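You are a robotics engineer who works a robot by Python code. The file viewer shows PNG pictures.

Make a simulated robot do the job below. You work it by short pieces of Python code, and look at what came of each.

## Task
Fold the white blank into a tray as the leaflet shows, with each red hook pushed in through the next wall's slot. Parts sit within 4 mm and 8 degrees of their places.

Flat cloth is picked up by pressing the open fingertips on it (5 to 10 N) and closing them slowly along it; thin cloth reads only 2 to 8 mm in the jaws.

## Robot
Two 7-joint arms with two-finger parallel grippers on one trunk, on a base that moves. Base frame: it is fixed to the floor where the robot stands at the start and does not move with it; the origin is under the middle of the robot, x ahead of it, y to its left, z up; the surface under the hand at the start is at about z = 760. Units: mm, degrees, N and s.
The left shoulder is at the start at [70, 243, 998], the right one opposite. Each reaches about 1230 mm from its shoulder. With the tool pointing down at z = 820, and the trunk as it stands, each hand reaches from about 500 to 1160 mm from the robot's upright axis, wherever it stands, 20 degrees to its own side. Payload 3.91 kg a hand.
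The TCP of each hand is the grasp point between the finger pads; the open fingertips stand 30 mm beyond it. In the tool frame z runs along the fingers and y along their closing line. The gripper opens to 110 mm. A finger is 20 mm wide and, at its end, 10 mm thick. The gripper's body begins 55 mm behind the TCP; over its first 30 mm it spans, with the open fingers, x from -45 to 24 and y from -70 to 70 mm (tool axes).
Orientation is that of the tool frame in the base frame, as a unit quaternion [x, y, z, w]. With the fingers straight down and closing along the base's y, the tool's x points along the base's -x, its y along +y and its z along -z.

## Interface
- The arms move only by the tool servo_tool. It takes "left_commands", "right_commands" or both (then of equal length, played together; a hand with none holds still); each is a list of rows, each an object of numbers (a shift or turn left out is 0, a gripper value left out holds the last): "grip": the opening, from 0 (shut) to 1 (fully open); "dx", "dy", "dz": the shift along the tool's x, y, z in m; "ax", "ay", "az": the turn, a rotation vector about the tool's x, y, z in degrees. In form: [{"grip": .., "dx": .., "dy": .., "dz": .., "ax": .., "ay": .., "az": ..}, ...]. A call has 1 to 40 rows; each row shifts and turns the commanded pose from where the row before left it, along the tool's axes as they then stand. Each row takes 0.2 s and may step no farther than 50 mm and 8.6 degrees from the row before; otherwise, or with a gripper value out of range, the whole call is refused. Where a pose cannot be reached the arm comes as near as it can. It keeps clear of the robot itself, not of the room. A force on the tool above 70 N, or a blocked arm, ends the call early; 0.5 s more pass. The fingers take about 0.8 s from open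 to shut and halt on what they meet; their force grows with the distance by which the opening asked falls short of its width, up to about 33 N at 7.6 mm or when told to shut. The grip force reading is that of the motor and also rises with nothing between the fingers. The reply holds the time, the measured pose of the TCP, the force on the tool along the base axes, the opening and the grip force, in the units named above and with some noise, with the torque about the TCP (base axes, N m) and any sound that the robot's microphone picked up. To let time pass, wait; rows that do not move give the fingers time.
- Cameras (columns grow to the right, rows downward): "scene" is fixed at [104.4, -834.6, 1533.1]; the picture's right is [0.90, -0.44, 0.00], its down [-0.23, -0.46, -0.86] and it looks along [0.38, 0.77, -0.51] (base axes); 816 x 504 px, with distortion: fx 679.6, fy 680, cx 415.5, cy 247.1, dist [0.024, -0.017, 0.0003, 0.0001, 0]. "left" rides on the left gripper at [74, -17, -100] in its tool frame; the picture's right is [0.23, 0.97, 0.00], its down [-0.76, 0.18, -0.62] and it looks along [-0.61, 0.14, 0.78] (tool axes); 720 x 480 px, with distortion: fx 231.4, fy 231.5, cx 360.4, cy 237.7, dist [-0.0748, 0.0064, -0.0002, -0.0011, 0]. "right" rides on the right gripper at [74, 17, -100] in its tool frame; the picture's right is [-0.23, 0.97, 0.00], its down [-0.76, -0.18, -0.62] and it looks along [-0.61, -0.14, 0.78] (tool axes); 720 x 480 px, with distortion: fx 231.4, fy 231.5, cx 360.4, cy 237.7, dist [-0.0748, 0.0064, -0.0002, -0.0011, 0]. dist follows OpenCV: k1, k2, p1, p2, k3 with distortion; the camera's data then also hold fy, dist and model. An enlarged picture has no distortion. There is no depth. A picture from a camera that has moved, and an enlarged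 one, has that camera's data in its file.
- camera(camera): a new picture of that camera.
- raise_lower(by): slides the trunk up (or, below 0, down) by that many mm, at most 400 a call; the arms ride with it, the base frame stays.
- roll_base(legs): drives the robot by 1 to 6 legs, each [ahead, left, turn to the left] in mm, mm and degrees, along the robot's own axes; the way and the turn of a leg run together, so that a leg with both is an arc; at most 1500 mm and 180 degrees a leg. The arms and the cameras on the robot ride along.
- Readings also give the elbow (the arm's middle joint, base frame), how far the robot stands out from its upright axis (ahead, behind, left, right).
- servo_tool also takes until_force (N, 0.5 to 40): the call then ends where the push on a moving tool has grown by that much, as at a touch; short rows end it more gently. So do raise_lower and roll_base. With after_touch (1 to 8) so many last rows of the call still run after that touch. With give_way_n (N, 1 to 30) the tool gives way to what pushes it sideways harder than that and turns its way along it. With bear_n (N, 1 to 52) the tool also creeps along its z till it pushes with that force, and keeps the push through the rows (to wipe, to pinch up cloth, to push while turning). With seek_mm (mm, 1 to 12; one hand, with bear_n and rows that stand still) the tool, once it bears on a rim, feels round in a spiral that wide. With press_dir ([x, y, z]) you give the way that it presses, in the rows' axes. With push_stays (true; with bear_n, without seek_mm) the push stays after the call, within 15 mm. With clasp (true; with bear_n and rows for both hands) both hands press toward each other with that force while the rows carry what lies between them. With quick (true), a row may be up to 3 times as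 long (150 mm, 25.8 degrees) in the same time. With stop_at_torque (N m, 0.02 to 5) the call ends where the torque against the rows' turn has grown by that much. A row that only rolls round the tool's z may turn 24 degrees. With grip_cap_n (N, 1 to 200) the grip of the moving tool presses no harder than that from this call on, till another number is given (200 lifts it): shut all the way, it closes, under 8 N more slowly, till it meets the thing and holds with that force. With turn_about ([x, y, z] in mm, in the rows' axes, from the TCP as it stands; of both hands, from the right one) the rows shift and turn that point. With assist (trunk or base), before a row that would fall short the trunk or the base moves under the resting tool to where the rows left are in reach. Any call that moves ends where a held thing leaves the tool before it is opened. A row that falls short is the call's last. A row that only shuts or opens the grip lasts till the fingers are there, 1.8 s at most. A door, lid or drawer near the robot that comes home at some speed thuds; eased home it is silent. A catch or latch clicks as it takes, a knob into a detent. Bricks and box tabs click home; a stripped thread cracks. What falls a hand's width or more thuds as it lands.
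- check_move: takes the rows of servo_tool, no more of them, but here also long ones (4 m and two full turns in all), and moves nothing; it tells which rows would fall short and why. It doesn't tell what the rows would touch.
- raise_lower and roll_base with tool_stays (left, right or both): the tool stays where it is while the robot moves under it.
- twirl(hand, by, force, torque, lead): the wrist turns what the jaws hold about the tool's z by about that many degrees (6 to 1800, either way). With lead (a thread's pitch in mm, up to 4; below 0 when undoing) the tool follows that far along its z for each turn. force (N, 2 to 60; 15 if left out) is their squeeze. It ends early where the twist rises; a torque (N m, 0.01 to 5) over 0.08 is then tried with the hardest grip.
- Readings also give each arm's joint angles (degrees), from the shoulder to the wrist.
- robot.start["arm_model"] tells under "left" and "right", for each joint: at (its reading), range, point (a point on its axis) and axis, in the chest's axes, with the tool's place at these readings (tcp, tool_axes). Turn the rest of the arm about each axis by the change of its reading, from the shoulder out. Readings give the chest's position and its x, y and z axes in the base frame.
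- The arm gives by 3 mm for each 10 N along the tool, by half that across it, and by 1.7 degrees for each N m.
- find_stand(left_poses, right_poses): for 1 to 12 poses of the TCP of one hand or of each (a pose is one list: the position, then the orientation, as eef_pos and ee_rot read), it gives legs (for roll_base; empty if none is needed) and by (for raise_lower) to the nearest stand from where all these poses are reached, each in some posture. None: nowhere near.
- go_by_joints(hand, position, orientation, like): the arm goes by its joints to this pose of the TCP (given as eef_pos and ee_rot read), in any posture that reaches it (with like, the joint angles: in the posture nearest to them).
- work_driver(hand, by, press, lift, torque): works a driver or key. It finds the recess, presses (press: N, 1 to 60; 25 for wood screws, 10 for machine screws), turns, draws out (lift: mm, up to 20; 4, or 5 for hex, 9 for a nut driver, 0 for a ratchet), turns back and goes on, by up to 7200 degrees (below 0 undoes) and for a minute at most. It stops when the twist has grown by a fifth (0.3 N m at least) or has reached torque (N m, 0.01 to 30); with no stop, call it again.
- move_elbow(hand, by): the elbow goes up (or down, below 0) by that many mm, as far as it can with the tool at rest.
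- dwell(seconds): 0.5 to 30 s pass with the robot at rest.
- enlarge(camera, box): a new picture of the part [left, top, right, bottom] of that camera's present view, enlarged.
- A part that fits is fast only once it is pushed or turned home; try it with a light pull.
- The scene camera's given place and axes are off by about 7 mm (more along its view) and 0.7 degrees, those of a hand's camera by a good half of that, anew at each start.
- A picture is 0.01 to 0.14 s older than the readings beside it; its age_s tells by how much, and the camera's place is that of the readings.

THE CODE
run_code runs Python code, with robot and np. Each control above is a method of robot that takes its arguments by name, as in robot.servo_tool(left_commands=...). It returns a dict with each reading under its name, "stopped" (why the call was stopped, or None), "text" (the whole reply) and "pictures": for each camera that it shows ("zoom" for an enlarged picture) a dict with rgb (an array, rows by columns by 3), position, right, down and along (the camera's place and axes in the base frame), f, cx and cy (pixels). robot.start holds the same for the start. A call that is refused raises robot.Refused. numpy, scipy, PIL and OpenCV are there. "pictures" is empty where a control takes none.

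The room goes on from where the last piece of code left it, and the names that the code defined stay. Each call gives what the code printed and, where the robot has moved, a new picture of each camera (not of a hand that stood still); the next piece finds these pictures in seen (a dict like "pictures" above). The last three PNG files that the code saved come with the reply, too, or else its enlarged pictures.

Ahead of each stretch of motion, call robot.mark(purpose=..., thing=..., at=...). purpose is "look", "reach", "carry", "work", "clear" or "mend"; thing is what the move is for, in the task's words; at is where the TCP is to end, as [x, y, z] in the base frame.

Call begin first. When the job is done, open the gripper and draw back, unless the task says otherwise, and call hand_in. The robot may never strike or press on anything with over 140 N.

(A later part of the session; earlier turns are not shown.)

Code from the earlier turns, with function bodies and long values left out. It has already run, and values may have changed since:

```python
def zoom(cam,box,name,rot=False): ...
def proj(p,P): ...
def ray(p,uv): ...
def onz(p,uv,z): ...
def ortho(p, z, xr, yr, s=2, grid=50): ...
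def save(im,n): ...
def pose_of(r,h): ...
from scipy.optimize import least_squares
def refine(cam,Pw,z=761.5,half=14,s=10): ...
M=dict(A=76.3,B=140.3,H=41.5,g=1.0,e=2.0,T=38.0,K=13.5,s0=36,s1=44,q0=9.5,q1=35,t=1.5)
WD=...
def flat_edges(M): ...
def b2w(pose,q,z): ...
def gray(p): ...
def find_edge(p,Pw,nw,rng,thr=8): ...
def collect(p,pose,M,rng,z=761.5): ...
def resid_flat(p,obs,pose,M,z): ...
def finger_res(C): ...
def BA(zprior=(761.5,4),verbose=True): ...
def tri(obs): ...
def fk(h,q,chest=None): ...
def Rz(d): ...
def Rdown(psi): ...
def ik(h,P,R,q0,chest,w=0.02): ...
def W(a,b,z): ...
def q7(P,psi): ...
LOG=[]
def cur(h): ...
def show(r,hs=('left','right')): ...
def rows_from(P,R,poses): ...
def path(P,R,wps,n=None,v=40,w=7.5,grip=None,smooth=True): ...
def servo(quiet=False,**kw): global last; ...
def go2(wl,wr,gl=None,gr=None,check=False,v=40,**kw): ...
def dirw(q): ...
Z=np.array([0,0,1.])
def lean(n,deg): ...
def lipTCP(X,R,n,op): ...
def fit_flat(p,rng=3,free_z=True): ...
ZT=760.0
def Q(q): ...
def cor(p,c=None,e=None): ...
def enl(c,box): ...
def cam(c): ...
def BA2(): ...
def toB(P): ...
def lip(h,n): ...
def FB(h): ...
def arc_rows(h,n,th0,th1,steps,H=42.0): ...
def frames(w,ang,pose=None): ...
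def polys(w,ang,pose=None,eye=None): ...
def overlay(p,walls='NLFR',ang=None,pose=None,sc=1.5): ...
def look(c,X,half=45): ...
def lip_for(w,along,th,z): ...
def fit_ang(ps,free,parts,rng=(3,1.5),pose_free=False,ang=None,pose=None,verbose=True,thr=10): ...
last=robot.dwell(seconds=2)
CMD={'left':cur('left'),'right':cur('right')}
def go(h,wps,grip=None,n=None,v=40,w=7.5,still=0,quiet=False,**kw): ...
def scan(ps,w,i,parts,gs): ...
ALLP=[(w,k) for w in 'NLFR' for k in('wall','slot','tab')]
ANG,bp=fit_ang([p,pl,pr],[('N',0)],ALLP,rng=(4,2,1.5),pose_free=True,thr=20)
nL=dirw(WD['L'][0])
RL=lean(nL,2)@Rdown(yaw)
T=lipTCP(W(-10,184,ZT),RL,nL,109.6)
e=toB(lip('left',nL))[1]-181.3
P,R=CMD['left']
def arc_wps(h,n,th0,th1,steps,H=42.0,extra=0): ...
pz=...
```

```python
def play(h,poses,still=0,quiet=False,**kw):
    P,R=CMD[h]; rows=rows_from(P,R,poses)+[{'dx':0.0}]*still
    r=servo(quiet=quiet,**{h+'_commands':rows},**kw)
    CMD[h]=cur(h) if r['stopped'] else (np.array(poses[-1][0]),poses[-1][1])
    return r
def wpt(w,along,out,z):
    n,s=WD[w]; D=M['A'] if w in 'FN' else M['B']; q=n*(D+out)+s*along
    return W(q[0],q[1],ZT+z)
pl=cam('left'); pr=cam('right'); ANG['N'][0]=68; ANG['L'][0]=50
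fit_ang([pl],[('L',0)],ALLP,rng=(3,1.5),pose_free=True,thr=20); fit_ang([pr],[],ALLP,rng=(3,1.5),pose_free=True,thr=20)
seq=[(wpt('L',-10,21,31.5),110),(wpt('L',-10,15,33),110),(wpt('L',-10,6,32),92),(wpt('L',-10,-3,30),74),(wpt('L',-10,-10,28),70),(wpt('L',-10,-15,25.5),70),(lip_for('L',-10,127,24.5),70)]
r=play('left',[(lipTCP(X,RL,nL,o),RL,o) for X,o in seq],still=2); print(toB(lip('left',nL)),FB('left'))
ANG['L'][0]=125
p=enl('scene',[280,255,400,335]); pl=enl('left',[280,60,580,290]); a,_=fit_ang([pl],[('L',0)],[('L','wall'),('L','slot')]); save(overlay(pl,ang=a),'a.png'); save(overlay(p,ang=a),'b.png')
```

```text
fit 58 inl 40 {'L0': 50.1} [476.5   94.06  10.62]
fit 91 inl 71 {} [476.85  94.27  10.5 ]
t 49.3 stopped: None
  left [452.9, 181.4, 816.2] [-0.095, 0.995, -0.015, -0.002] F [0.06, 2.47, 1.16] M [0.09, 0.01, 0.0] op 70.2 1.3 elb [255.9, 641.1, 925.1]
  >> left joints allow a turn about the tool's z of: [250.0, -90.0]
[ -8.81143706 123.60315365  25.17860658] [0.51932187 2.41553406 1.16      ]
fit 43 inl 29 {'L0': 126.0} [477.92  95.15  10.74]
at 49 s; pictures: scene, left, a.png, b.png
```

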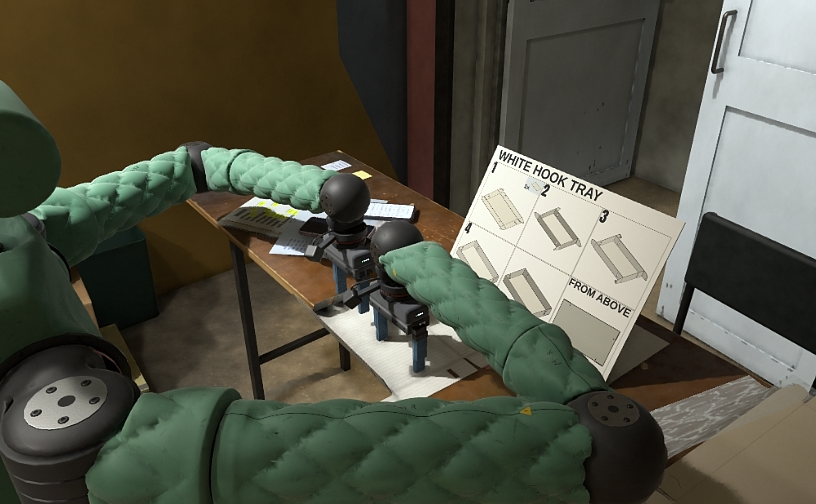

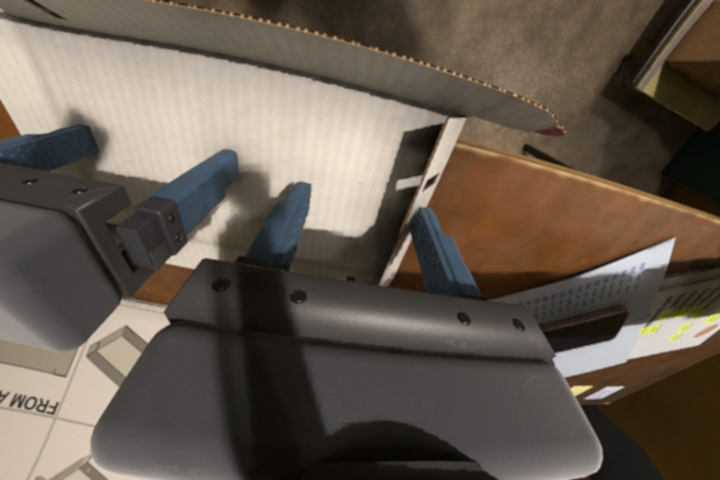

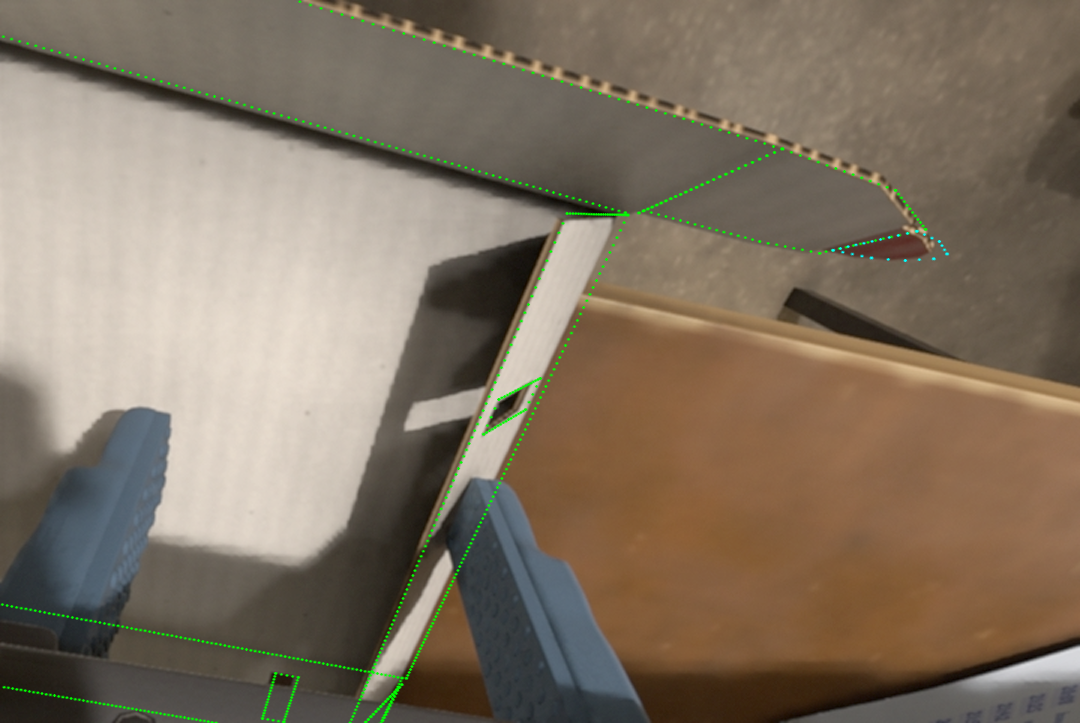

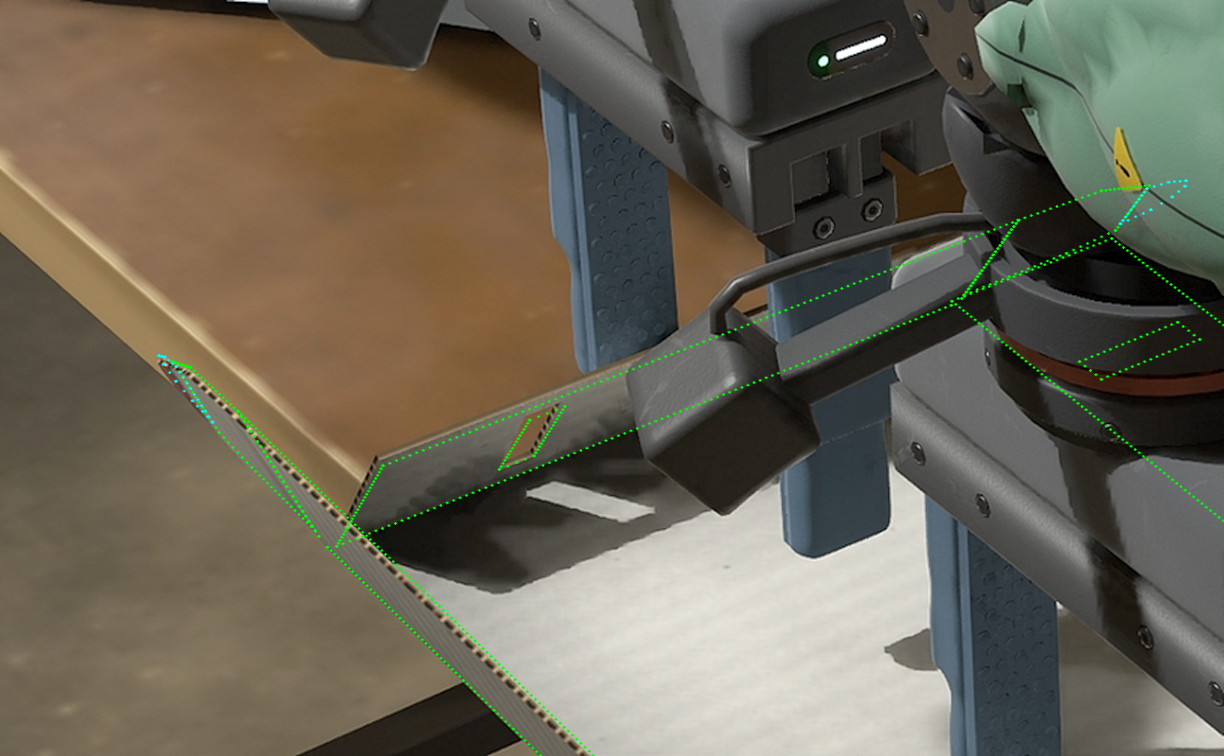

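```python
bp=np.array([476.8,94.3,10.58]); yaw=bp[2]
wp=[(lipTCP(lip_for('L',-10,th,0.8+31*np.sin(np.radians(th))),RL,nL,70),RL) for th in (136,147)]
r=go('left',wp,n=5,until_force=5); print(toB(lip('left',nL)),FB('left'))
ANG['L'][0]=140
p=enl('scene',[280,255,400,335]); pl=enl('left',[280,60,580,290]); scan([pl],'L',0,[('L','wall'),('L','slot')],(130,137,144)); save(overlay(pl),'a.png'); save(overlay(p),'b.png')
```

```text
t 50.6 stopped: stopped in row 4 (left hand): the force on the tool changed by as much as was asked; the commanded pose now lies on the row's line, as far along as the tool got
  left [451.6, 179.1, 815.7] [-0.096, 0.995, -0.01, 0.0] F [-0.8, 3.9, 1.6] M [0.16, 0.04, 0.03] op 70.3 2.5 elb [260.9, 640.3, 929.7]
  >> left joints allow a turn about the tool's z of: [250.0, -90.0]
  >> stopped in row 4 (left hand): the force on the tool changed by as much as was asked; the commanded pose now lies on the row's line, as far along as the tool got
[ -9.52638508 122.52944411  25.00605769] [-0.0703275   3.98058464  1.6       ]
fit 42 inl 34 {'L0': 127.8} [476.8   94.3   10.58]
fit 35 inl 28 {'L0': 129.9} [476.8   94.3   10.58]
fit 25 inl 14 {'L0': 133.1} [476.8   94.3   10.58]
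at 51 s; pictures: scene, a.png, b.png
```

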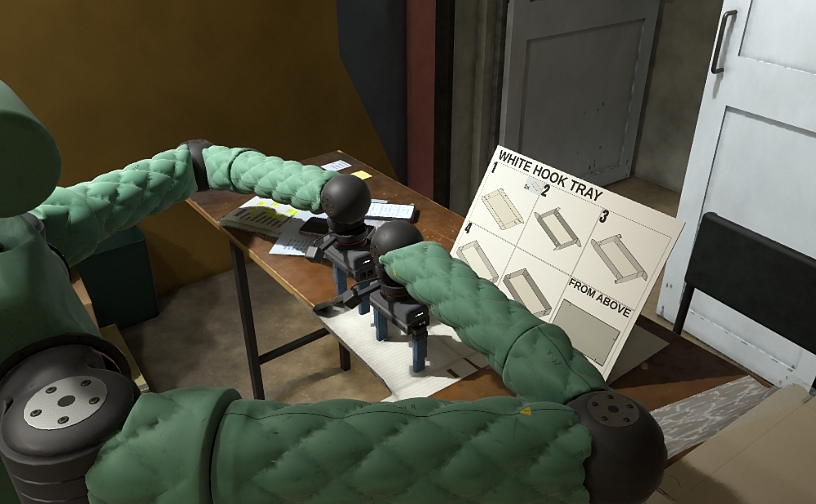

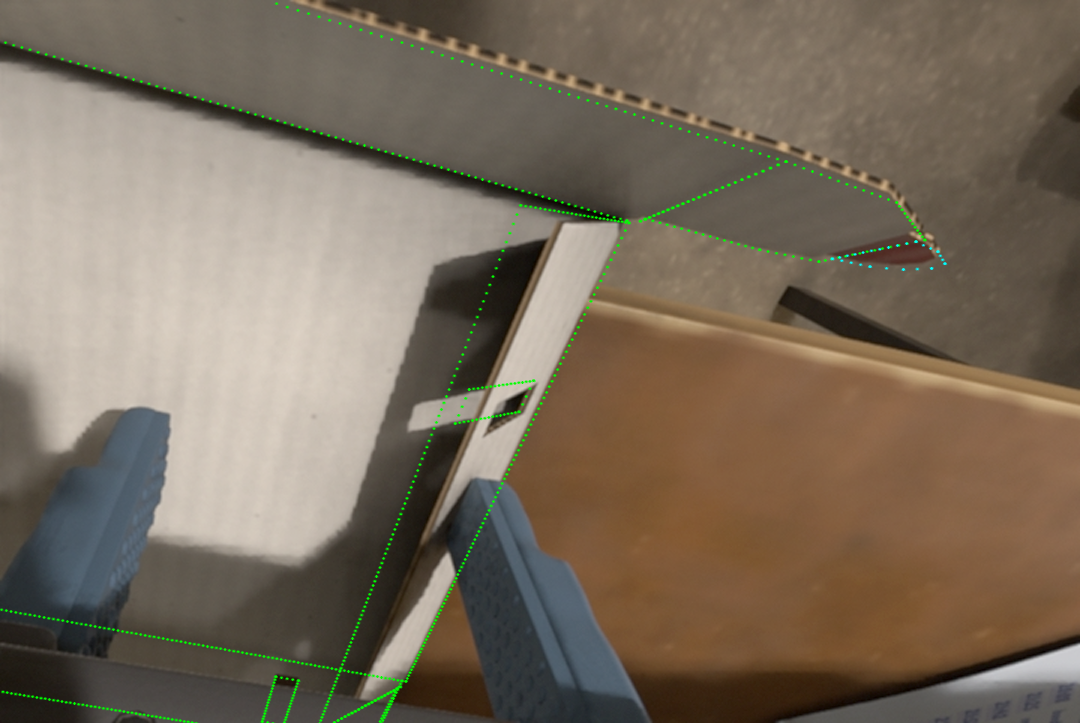

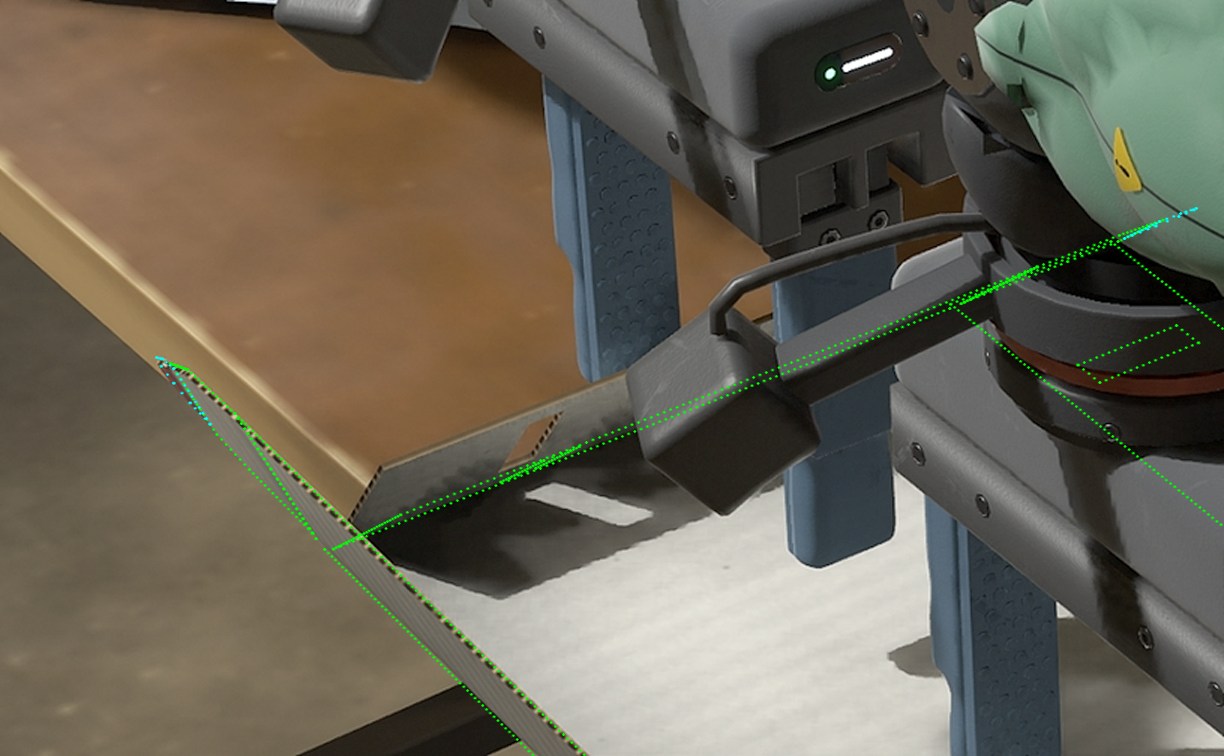

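```python
nF=dirw(WD['F'][0]); RF=lean(nF,2)@Rdown(yaw-90)
T=lipTCP(W(120,90,ZT),RF,nF,109.6)
robot.mark(purpose='reach',thing='far wall of the blank',at=list(T))
P,R=CMD['left']
p1=path(P,R,[(lipTCP(wpt('L',-10,0,33),RL,nL,70),RL),(lipTCP(wpt('L',-10,16,40),RL,nL,70),RL)],n=3,smooth=False)
p2=path(*p1[-1][:2],[(W(0,125,ZT+85),Rdown(yaw-12)),(W(45,115,ZT+88),Rdown(yaw-65)),(T+Z*35,RF),(T+Z*4,RF)],v=20,w=8,grip=110)
r=play('left',p1+p2); print(toB(lip('left',nF)))
ANG['L'][0]=66
p=enl('scene',[280,255,400,335]); pl=cam('left'); pz=look('left',lip('left',nF),30)
fit_ang([pl],[('L',0)],ALLP,rng=(3,1.5),pose_free=True,thr=20)
save(overlay(pl),'a.png'); save(overlay(p),'b.png'); save(overlay(pz),'c.png')
```

```text
t 54.5 stopped: None
  left [525.0, 194.7, 795.6] [0.64, 0.768, -0.02, -0.005] F [-0.1, -0.5, -0.1] M [0.01, 0.03, 0.05] op 109.5 0.0 elb [274.6, 625.0, 923.2]
  >> left joints allow a turn about the tool's z of: [150.0, -190.0]
[119.41117398  89.10852476   3.59287692]
fit 106 inl 91 {'L0': 65.8} [475.47  96.85  10.6 ]
at 54 s; pictures: scene, left, a.png, b.png, c.png
```

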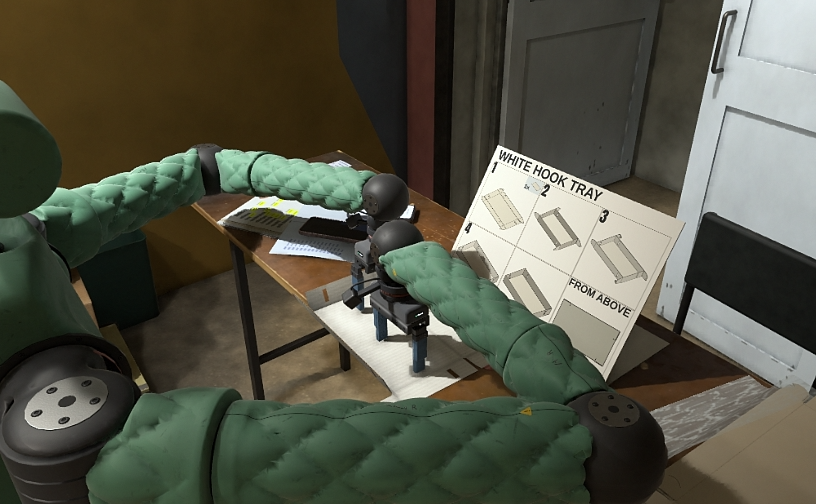

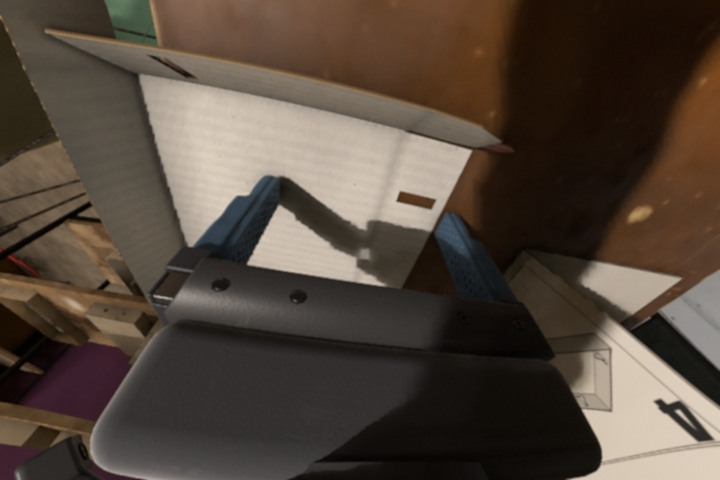

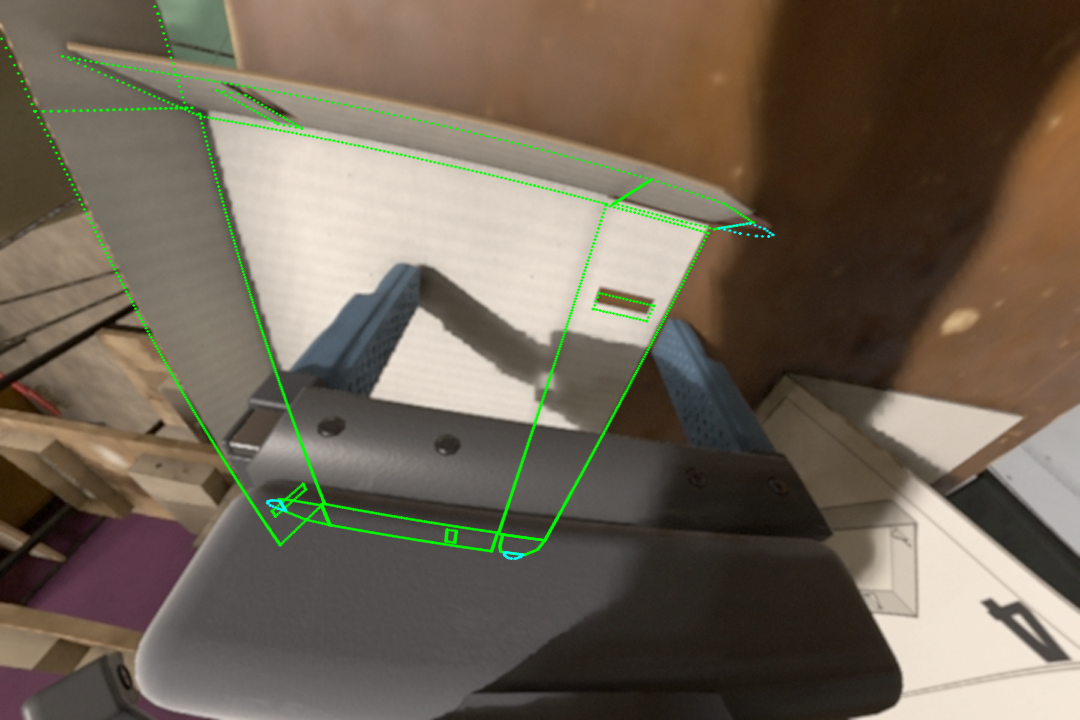

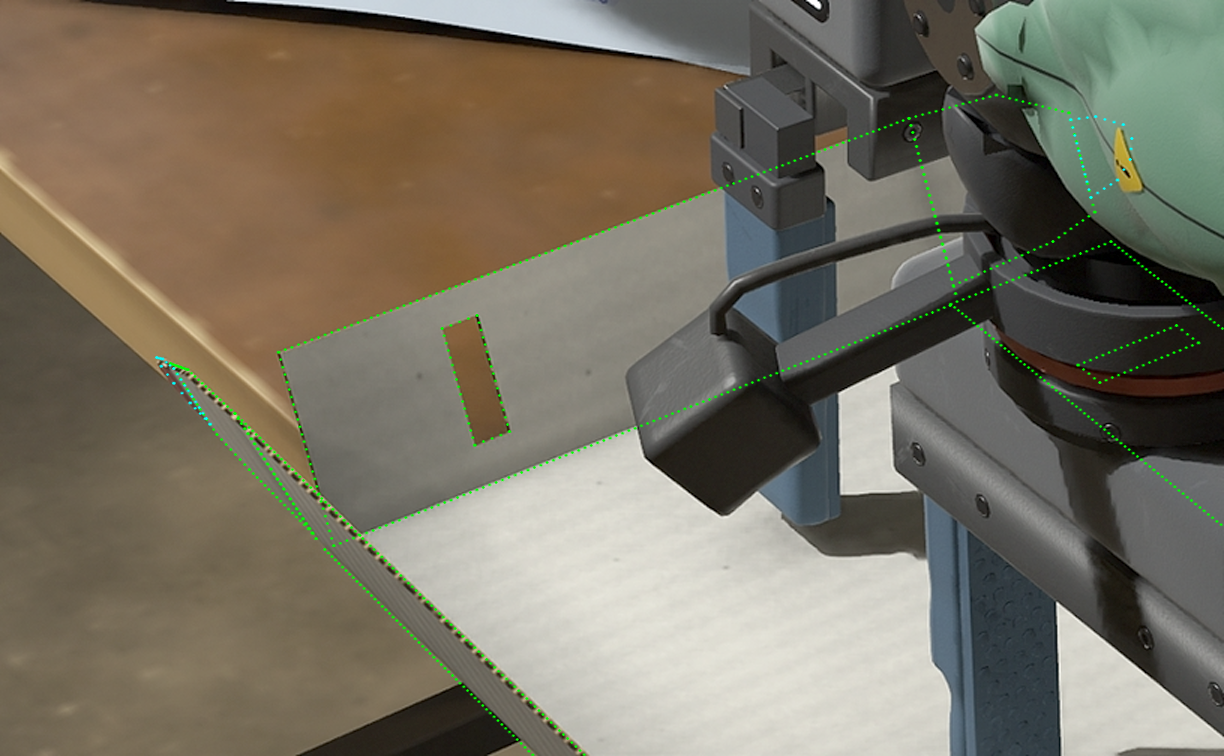

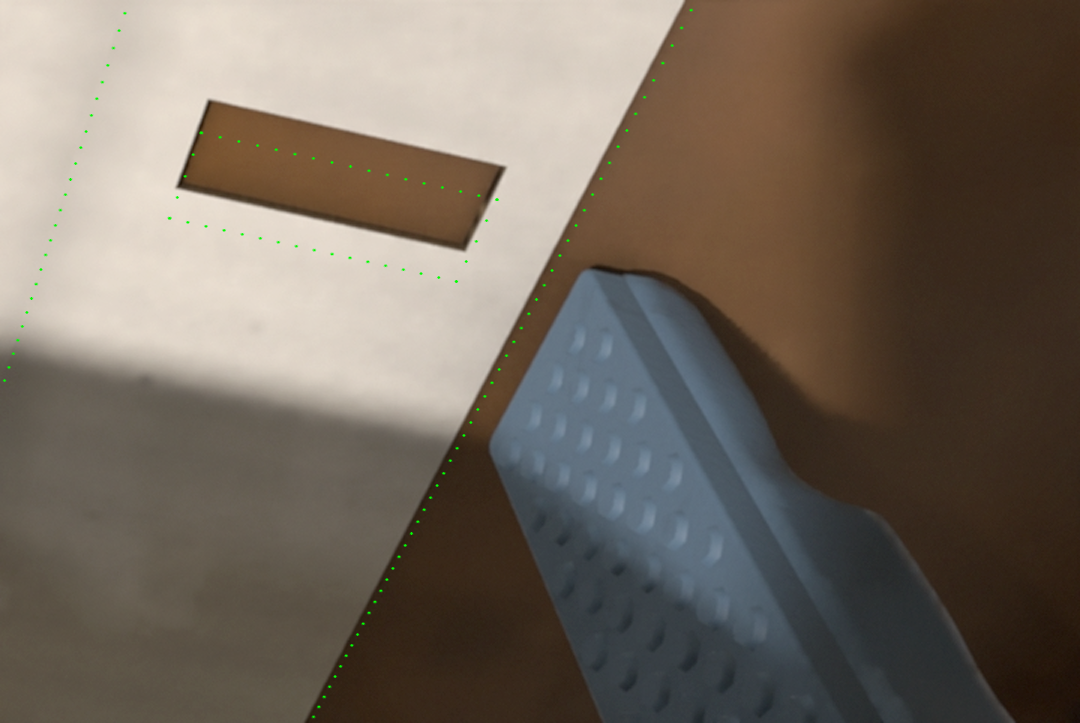

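```python
robot.mark(purpose='work',thing='far wall of the blank',at=list(T-nF*60+Z*25))
r=play('left',[(T+Z*0.5,RF),(T-Z*1.8-nF*1.0,RF),(T-Z*2-nF*4.5,RF),(T-Z*1.8-nF*8,RF)],still=2); print(toB(lip('left',nF)),FB('left'),FB('right'))
pz=look('left',lip('left',nF),25); save(overlay(pz),'a.png')
if -FB('left')[0]>6 and FB('left')[2]>1:
    r=go('left',arc_wps('left',nF,0,42,8,extra=0.7),n=7); print(toB(lip('left',nF)),FB('left'),FB('right'))
    ANG['F'][0]=48
    pz=look('left',lip('left',nF),35); save(overlay(pz),'b.png')
```

```text
t 55.7 stopped: None
  left [520.6, 193.1, 791.3] [0.639, 0.769, -0.011, -0.001] F [11.77, 2.67, 2.97] M [0.11, -0.54, 0.03] op 109.9 1.9 elb [270.8, 626.1, 920.1]
  >> left joints allow a turn about the tool's z of: [150.0, -190.0]
[115.59057729  88.66815408   0.30725522] [12.06013809  0.4635398   2.97      ] [-2.12291449 -1.01751367 29.59      ]
at 56 s; pictures: scene, left, a.png
```

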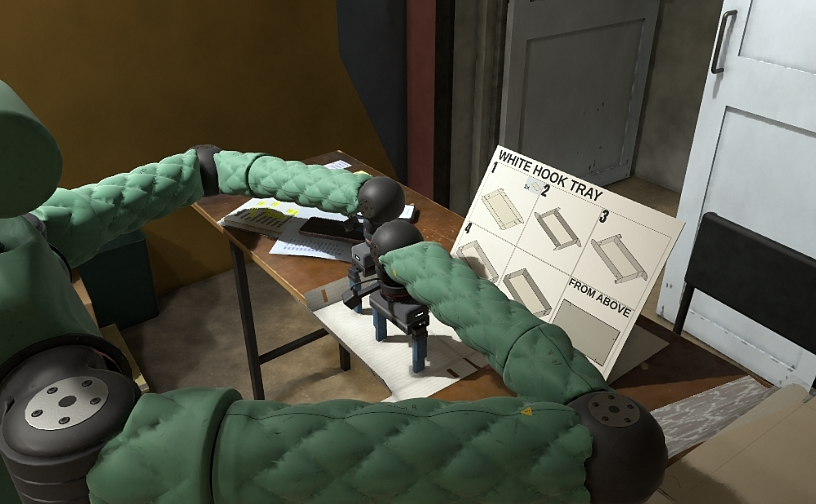

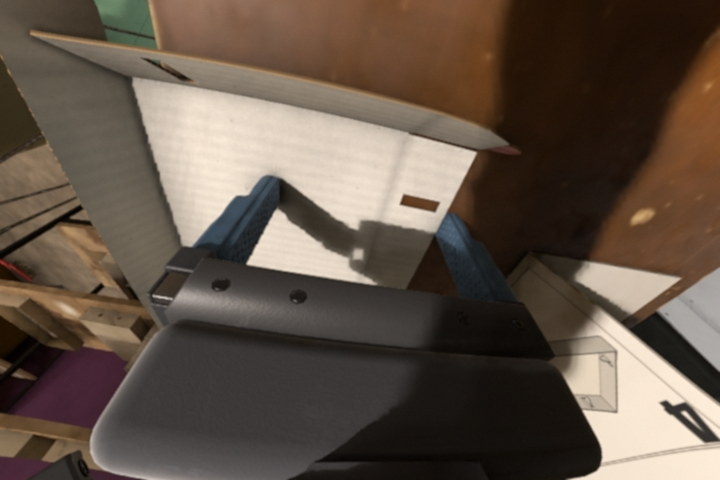

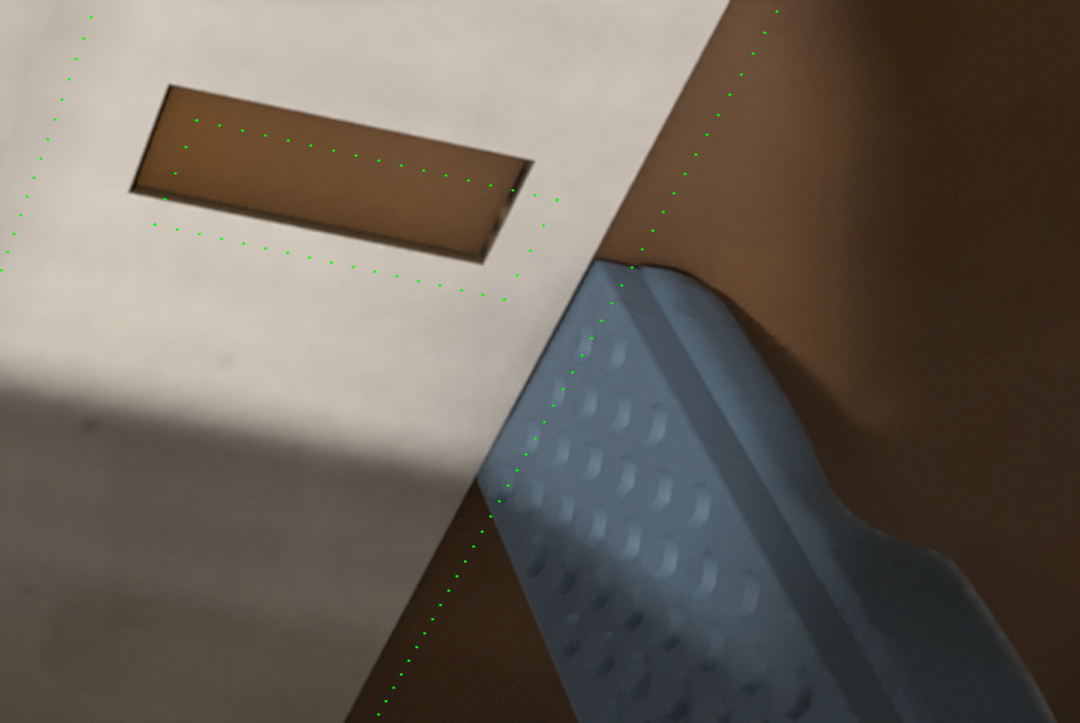

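```python
r=go('left',arc_wps('left',nF,0,42,8,extra=0.3),n=7); print(toB(lip('left',nF)),FB('left'),FB('right'))
ANG['F'][0]=48
pz=look('left',lip('left',nF),35); save(overlay(pz),'a.png')
if FB('left')[0]>1.5:
    seq=[wpt('F',-90,20,32),wpt('F',-90,14,33),wpt('F',-90,5,32),wpt('F',-90,-4,30),wpt('F',-90,-11,28),wpt('F',-90,-16,25.5),lip_for('F',-90,130,24)]
    r=play('left',[(lipTCP(X,RF,nF,109.6),RF) for X in seq],still=2); print(toB(lip('left',nF)),FB('left'))
    ANG['F'][0]=126
    pl=cam('left'); a,po=fit_ang([pl],[('F',0)],[(w,k) for w in 'NLF' for k in ('wall','slot')],pose_free=True); save(overlay(pl,ang=a,pose=po),'b.png')
```

```text
t 57.4 stopped: None
  left [505.3, 189.4, 818.0] [0.641, 0.768, -0.02, -0.006] F [0.5, -0.6, 0.0] M [0.01, -0.03, -0.02] op 109.6 0.1 elb [272.3, 626.1, 928.5]
  >> left joints allow a turn about the tool's z of: [150.0, -180.0]
[99.08211007 87.47983329 25.92355163] [ 0.38133481 -0.68160382  0.        ] [-3.63597147 -0.94853122 29.        ]
at 57 s; pictures: scene, left, a.png
```

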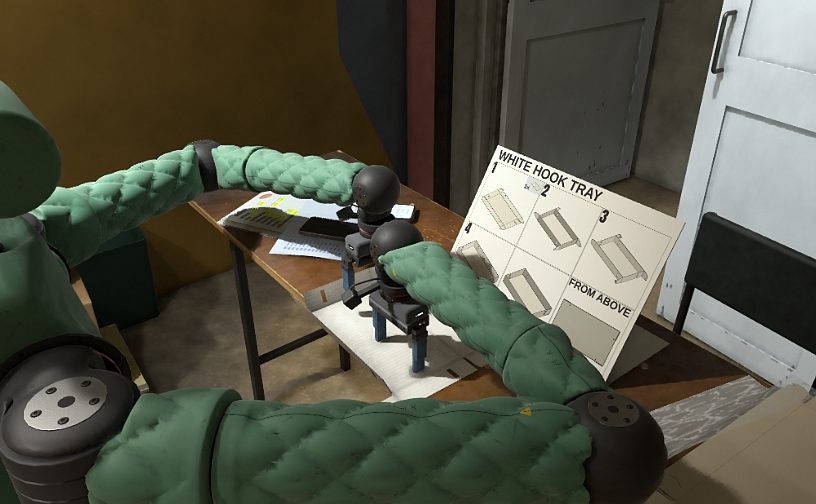

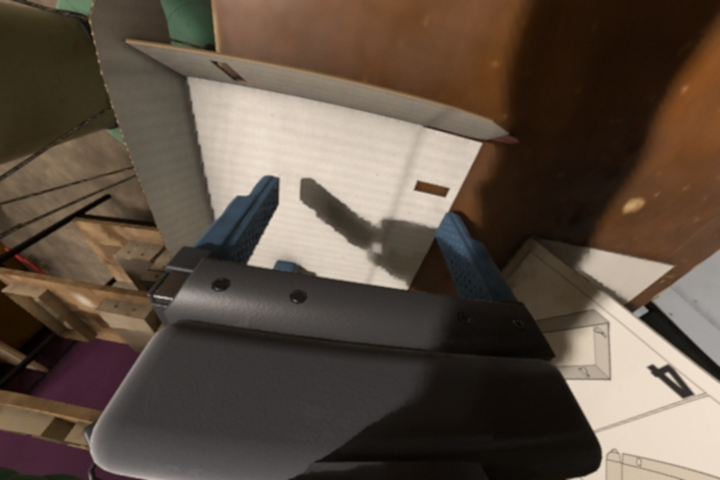

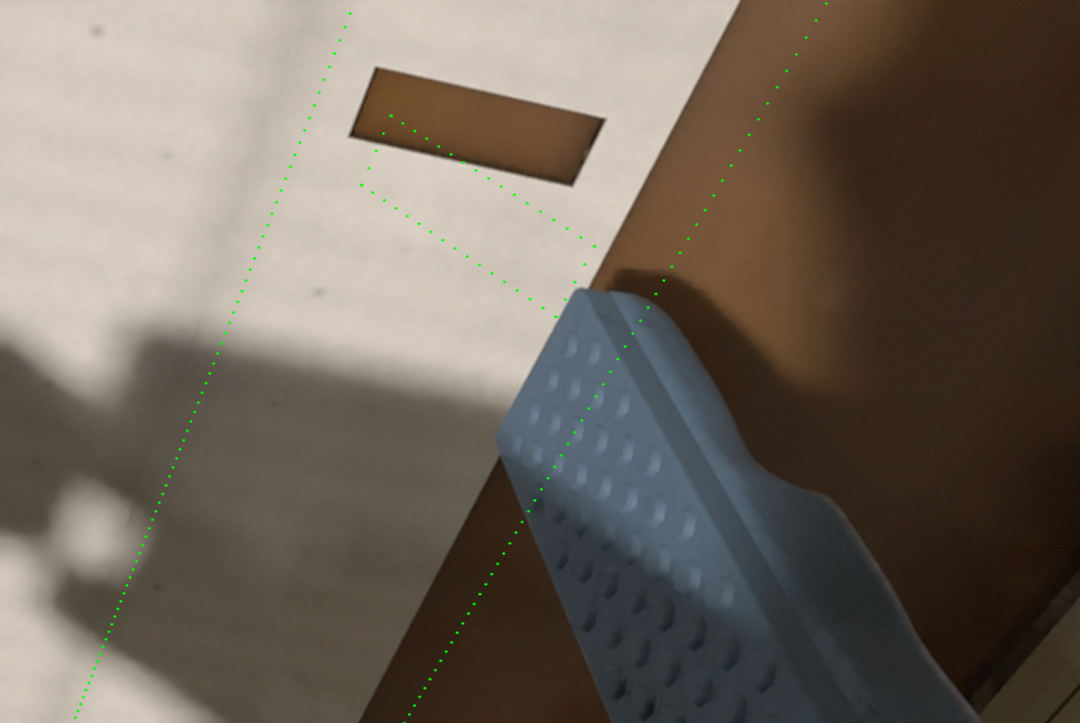

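```python
show(last)
ANG['F'][0]=0
pl=cam('left'); pr=cam('right'); p=enl('scene',[270,255,510,420])
g=np.array([bp[0]-2,bp[1],bp[2]+1.5])
for pp in (p,pr,pl): a,po=fit_ang([pp],[],ALLP,rng=(4,2,1.2),pose_free=True,thr=20,pose=g)
save(overlay(pl,pose=po),'a.png')
for t in LOG[-5:]:
    print([l for l in t.split('\n') if l.startswith(('right_eef','right_ee_rot','right_moment','right_wrist'))])
```

```text
t 57.4 stopped: None
  left [505.3, 189.4, 818.0] [0.641, 0.768, -0.02, -0.006] F [0.5, -0.6, 0.0] M [0.01, -0.03, -0.02] op 109.6 0.1 elb [272.3, 626.1, 928.5]
  right [480.8, 29.3, 790.6] [-0.113, 0.994, 0.0, 0.001] F [-3.4, -1.6, 29.0] M [-0.09, 0.12, 0.51] op 99.8 0.0 elb [486.8, -473.0, 999.1]
  >> left joints allow a turn about the tool's z of: [150.0, -180.0]
fit 147 inl 113 {} [474.83  94.74  11.68]
fit 105 inl 77 {} [474.29  93.97  11.27]
fit 105 inl 90 {} [472.85  94.53  11.55]
['right_eef_pos: [482.1, 29.3, 790.8]', 'right_ee_rot: [-0.104, 0.995, 0.0, 0.002]', 'right_wrist_force: [2.3, 0.3, 28.7]', 'right_moment: [-0.07, -0.01, -0.02]']
['right_eef_pos: [482.0, 29.3, 790.8]', 'right_ee_rot: [-0.104, 0.995, 0.0, 0.002]', 'right_wrist_force: [2.8, -0.8, 29.5]', 'right_moment: [-0.08, -0.04, 0.03]']
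['right_eef_pos: [481.6, 29.4, 791.7]', 'right_ee_rot: [-0.104, 0.995, 0.0, 0.002]', 'right_wrist_force: [1.2, 1.3, 29.5]', 'right_moment: [-0.06, 0.0, 0.0]']
['right_eef_pos: [480.7, 28.8, 791.1]', 'right_ee_rot: [-0.11, 0.994, 0.0, 0.001]', 'right_wrist_force: [-2.1, -1.5, 28.6]', 'right_moment: [-0.11, 0.06, 0.36]']
['right_eef_pos: [480.8, 29.3, 790.6]', 'right_ee_rot: [-0.113, 0.994, 0.0, 0.001]', 'right_wrist_force: [-3.4, -1.6, 29.0]', 'right_moment: [-0.09, 0.12, 0.51]']
at 57 s; pictures: a.png
```

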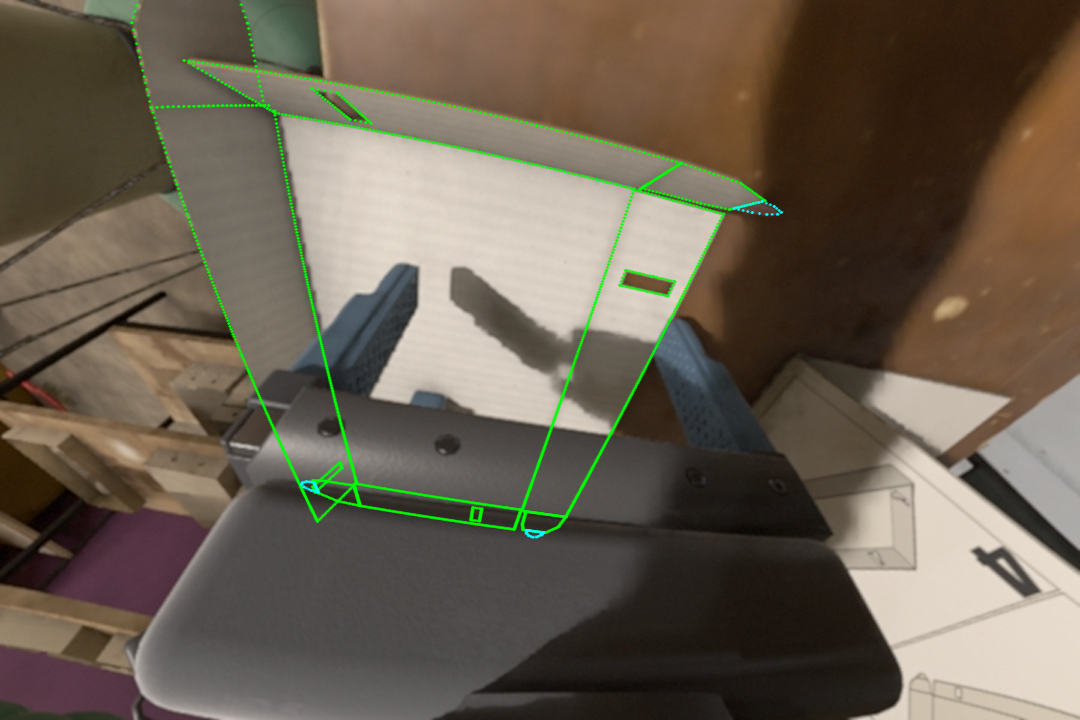

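```python
bp=np.array([474.0,94.4,11.45]); yaw=bp[2]
EDG={'wall':[0,1],'slot':[0,1,2,3],'tab':[0,1,3,4],'hook':[0,1,2,3,4,5]}
def edge_obs(q,a,po,parts,g,thr):
    obs=[]
    for w,nm in parts:
        P=polys(w,a[w],po,q['position'])[nm]; c=P.mean(0); nrm=np.cross(P[1]-P[0],P[2]-P[1])
        for k in EDG[nm]:
            A,B=P[k],P[(k+1)%len(P)]; L=np.linalg.norm(B-A); o=np.cross(B-A,nrm); o/=np.linalg.norm(o); o*=np.sign(o@(A-c))*(-1 if nm=='slot' else 1)
            for f in np.linspace(0,1,max(2,min(20,int(L/4)))+2)[1:-1]:
                X=A+f*(B-A); v=X-q['position']
                if v@q['along']<0.35*np.linalg.norm(v): continue
                e=np.cross(v,B-A); e/=np.linalg.norm(e); e*=np.sign(e@o)
                uv=find_edge(q,X,e,g,thr=thr)
                if uv is not None: obs.append((w,nm,k,uv))
    return obs
def fit_tool(p,free,parts,rng=(3,1.5,1),thr=15,e0=None):
    x=np.r_[np.zeros(6) if e0 is None else e0,[ANG[w][i] for w,i in free]]; x00=x.copy(); x00[:6]=0
    def seta(x):
        a={w:list(v) for w,v in ANG.items()}
        for (w,i),v in zip(free,x[6:]): a[w][i]=v
        return a
    for g in rng:
        obs=edge_obs(cor(p,e=x[:6]),seta(x),bp,parts,g,thr); UV=np.array([o[3] for o in obs])
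        def F(x):
            q=cor(p,e=x[:6]); D=ray(q,UV); a=seta(x); PP={w:polys(w,a[w],bp,q['position']) for w in set(o[0] for o in obs)}
            A=np.array([PP[w][nm][k] for w,nm,k,_ in obs]); B=np.array([PP[w][nm][(k+1)%len(PP[w][nm])] for w,nm,k,_ in obs])
            e=np.cross(D,B-A); e/=np.linalg.norm(e,axis=1,keepdims=True)
            return np.r_[((A-q['position'])*e).sum(1),(x-x00)*np.r_[.4,.4,.4,.04,.04,.1,[.01]*len(free)]]
        s=least_squares(F,x,loss='cauchy',f_scale=0.3*g); x=s.x
    print('tool fit',len(obs),'inl',int((abs(s.fun[:len(obs)])<.4).sum()),x.round(2))
    return x[:6],seta(x)
e,a=fit_tool(pl,[('N',0),('L',0)],[(w,k) for w in 'NLF' for k in('wall','slot','tab')])
nF=dirw(WD['F'][0]); RF=lean(nF,2.6)@Rdown(yaw-90)
print('tool z in blank frame',np.degrees(Rz(-yaw)@cur('left')[1][:,2]),'cmd',np.degrees(Rz(-yaw)@CMD['left'][1][:,2]),cur('left')[0]-CMD['left'][0])
```

```text
tool fit 110 inl 99 [-6.000e-02  7.000e-02 -1.500e-01  1.200e+00 -1.600e-01 -6.500e-01
  6.839e+01  6.541e+01]
tool z in blank frame [ -2.2167458   -0.89567674 -57.24587453] cmd [-1.99936335e+00  3.03613954e-02 -5.72608765e+01] [-1.3654143  -2.03487731 -0.1977027 ]
at 57 s; pictures: none, as the robot has not moved
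```

```python
np.set_printoptions(suppress=True,precision=2,linewidth=150)
CMD['left']=cur('left')
T=lipTCP(W(118.5,76,ZT),RF,nF,109.6)
robot.mark(purpose='mend',thing='far wall of the blank',at=list(T))
r=go('left',[(T+Z*4,RF)],v=15); print(toB(lip('left',nF)))
e=toB(lip('left',nF))[0]-116.5; print('gap',e)
r=play('left',[(T+Z*0.5,RF),(T-Z*1.5-nF*1.0,RF),(T-Z*2-nF*(e+2),RF),(T-Z*4-nF*(e+3),RF),(T-Z*5.5-nF*(e+3),RF)],still=2); print(toB(lip('left',nF)),FB('left'),FB('right'),np.degrees(Rz(-yaw)@cur('left')[1][:,2]))
pz=look('left',lip('left',nF),15); save(overlay(pz),'a.png')
```

```text
t 58.8 stopped: None
  left [522.9, 183.1, 796.5] [0.634, 0.773, -0.017, -0.016] F [-0.3, -0.2, 1.2] M [0.0, 0.0, 0.0] op 109.6 0.1 elb [283.6, 614.3, 922.1]
  >> left joints allow a turn about the tool's z of: [150.0, -180.0]
[118.88  77.17   3.98]
gap 2.37843840630336
t 60.3 stopped: None
  left [521.2, 182.4, 791.0] [0.633, 0.774, -0.005, -0.004] F [12.31, 1.98, 9.11] M [0.19, -0.95, -0.02] op 109.9 2.0 elb [279.7, 619.4, 921.2]
  >> left joints allow a turn about the tool's z of: [150.0, -180.0]
[118.29  76.87   0.3 ] [12.46 -0.5   9.11] [-3.54  0.06 29.63] [ -0.73  -0.01 -57.29]
at 60 s; pictures: scene, left, a.png
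```

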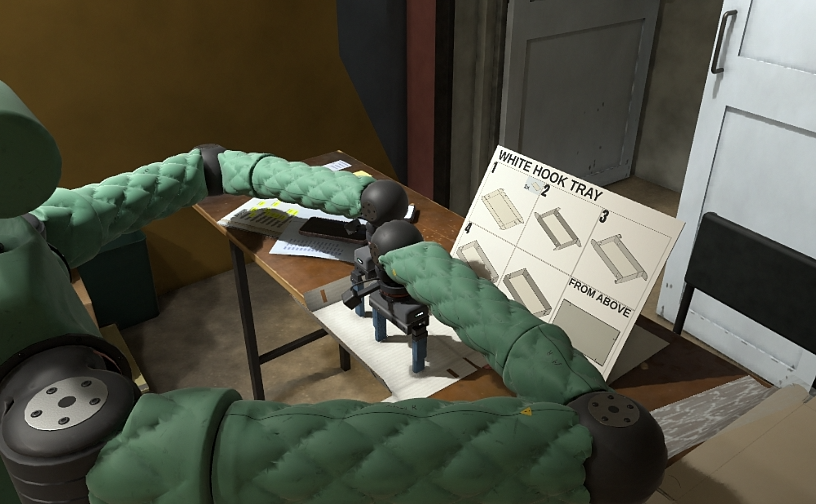

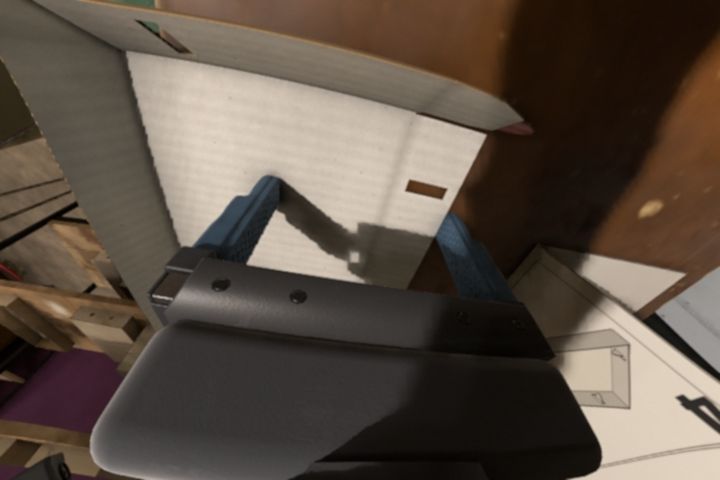

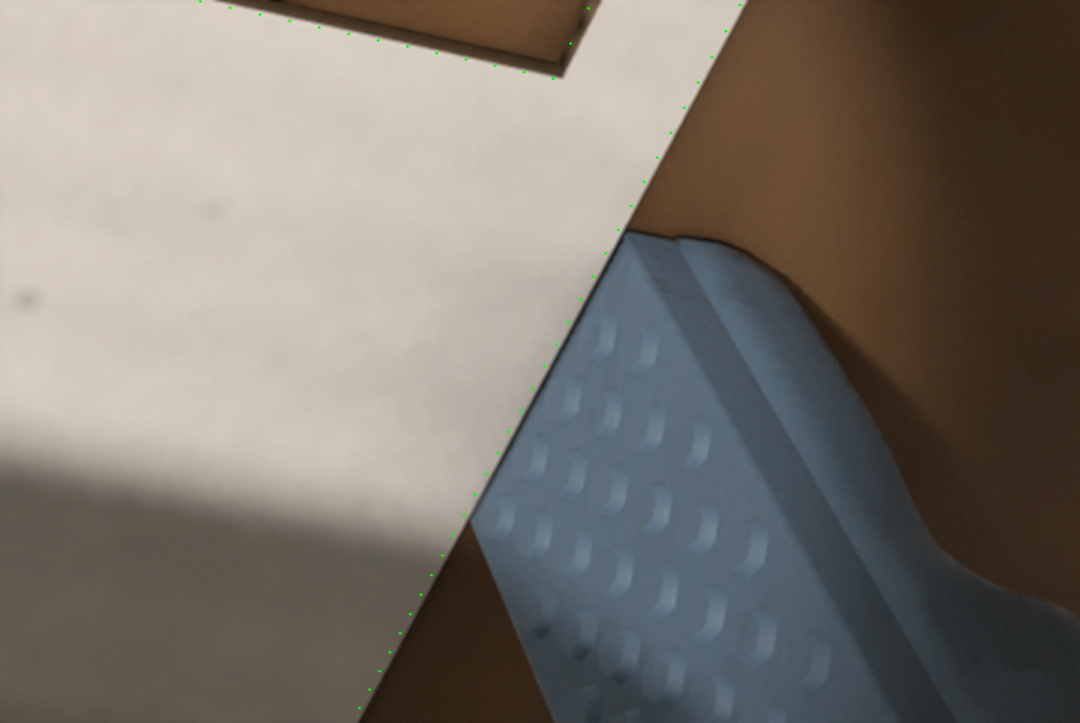

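```python
robot.mark(purpose='work',thing='far wall of the blank',at=list(T-nF*60+Z*25))
P,R=CMD['left']; P0=P+Z*5.5+nF*1.3
ps=[(P0+nF*42*(np.cos(t)-1)+Z*42*np.sin(t),R) for t in np.radians([0,12,26,38])]
ps.append((ps[-1][0]-nF*4+Z*2.5,R))
r=play('left',ps,still=2); print(toB(lip('left',nF)),FB('left'),FB('right'))
ANG['F'][0]=50
pz=look('left',lip('left',nF),35); save(overlay(pz),'a.png')
if FB('left')[0]>1.3:
    seq=[wpt('F',-76,19,32),wpt('F',-76,13,33),wpt('F',-76,5,32),wpt('F',-76,-4,30),wpt('F',-76,-11,28),wpt('F',-76,-16,25.5),lip_for('F',-76,130,24)]
    r=play('left',[(lipTCP(X,RF,nF,109.6),RF) for X in seq],still=2); print(toB(lip('left',nF)),FB('left'))
    ANG['F'][0]=126
    pl=cam('left'); a,po=fit_ang([pl],[('F',0)],[(w,k) for w in 'NLF' for k in ('wall','slot')],pose_free=True); save(overlay(pl,ang=a,pose=po),'b.png')
```

```text
t 61.8 stopped: None
  left [508.3, 180.3, 820.3] [0.635, 0.772, -0.014, -0.011] F [5.64, 0.54, 2.05] M [0.03, -0.25, -0.02] op 109.9 1.9 elb [282.1, 620.3, 936.3]
  >> left joints allow a turn about the tool's z of: [160.0, -180.0]
[104.52  77.05  28.36] [ 5.63 -0.59  2.05] [-4.82 -0.35 29.51]
t 63.7 stopped: None
  left [464.2, 170.4, 816.4] [0.633, 0.774, -0.015, -0.013] F [3.64, 1.6, 2.11] M [0.1, -0.25, 0.12] op 109.9 2.0 elb [274.4, 624.2, 933.0]
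  >> left joints allow a turn about the tool's z of: [160.0, -180.0]
[59.2  76.46 24.24] [3.89 0.85 2.11]
fit 77 inl 61 {'F0': 127.4} [473.89  94.51  11.73]
at 64 s; pictures: scene, left, a.png, b.png
```

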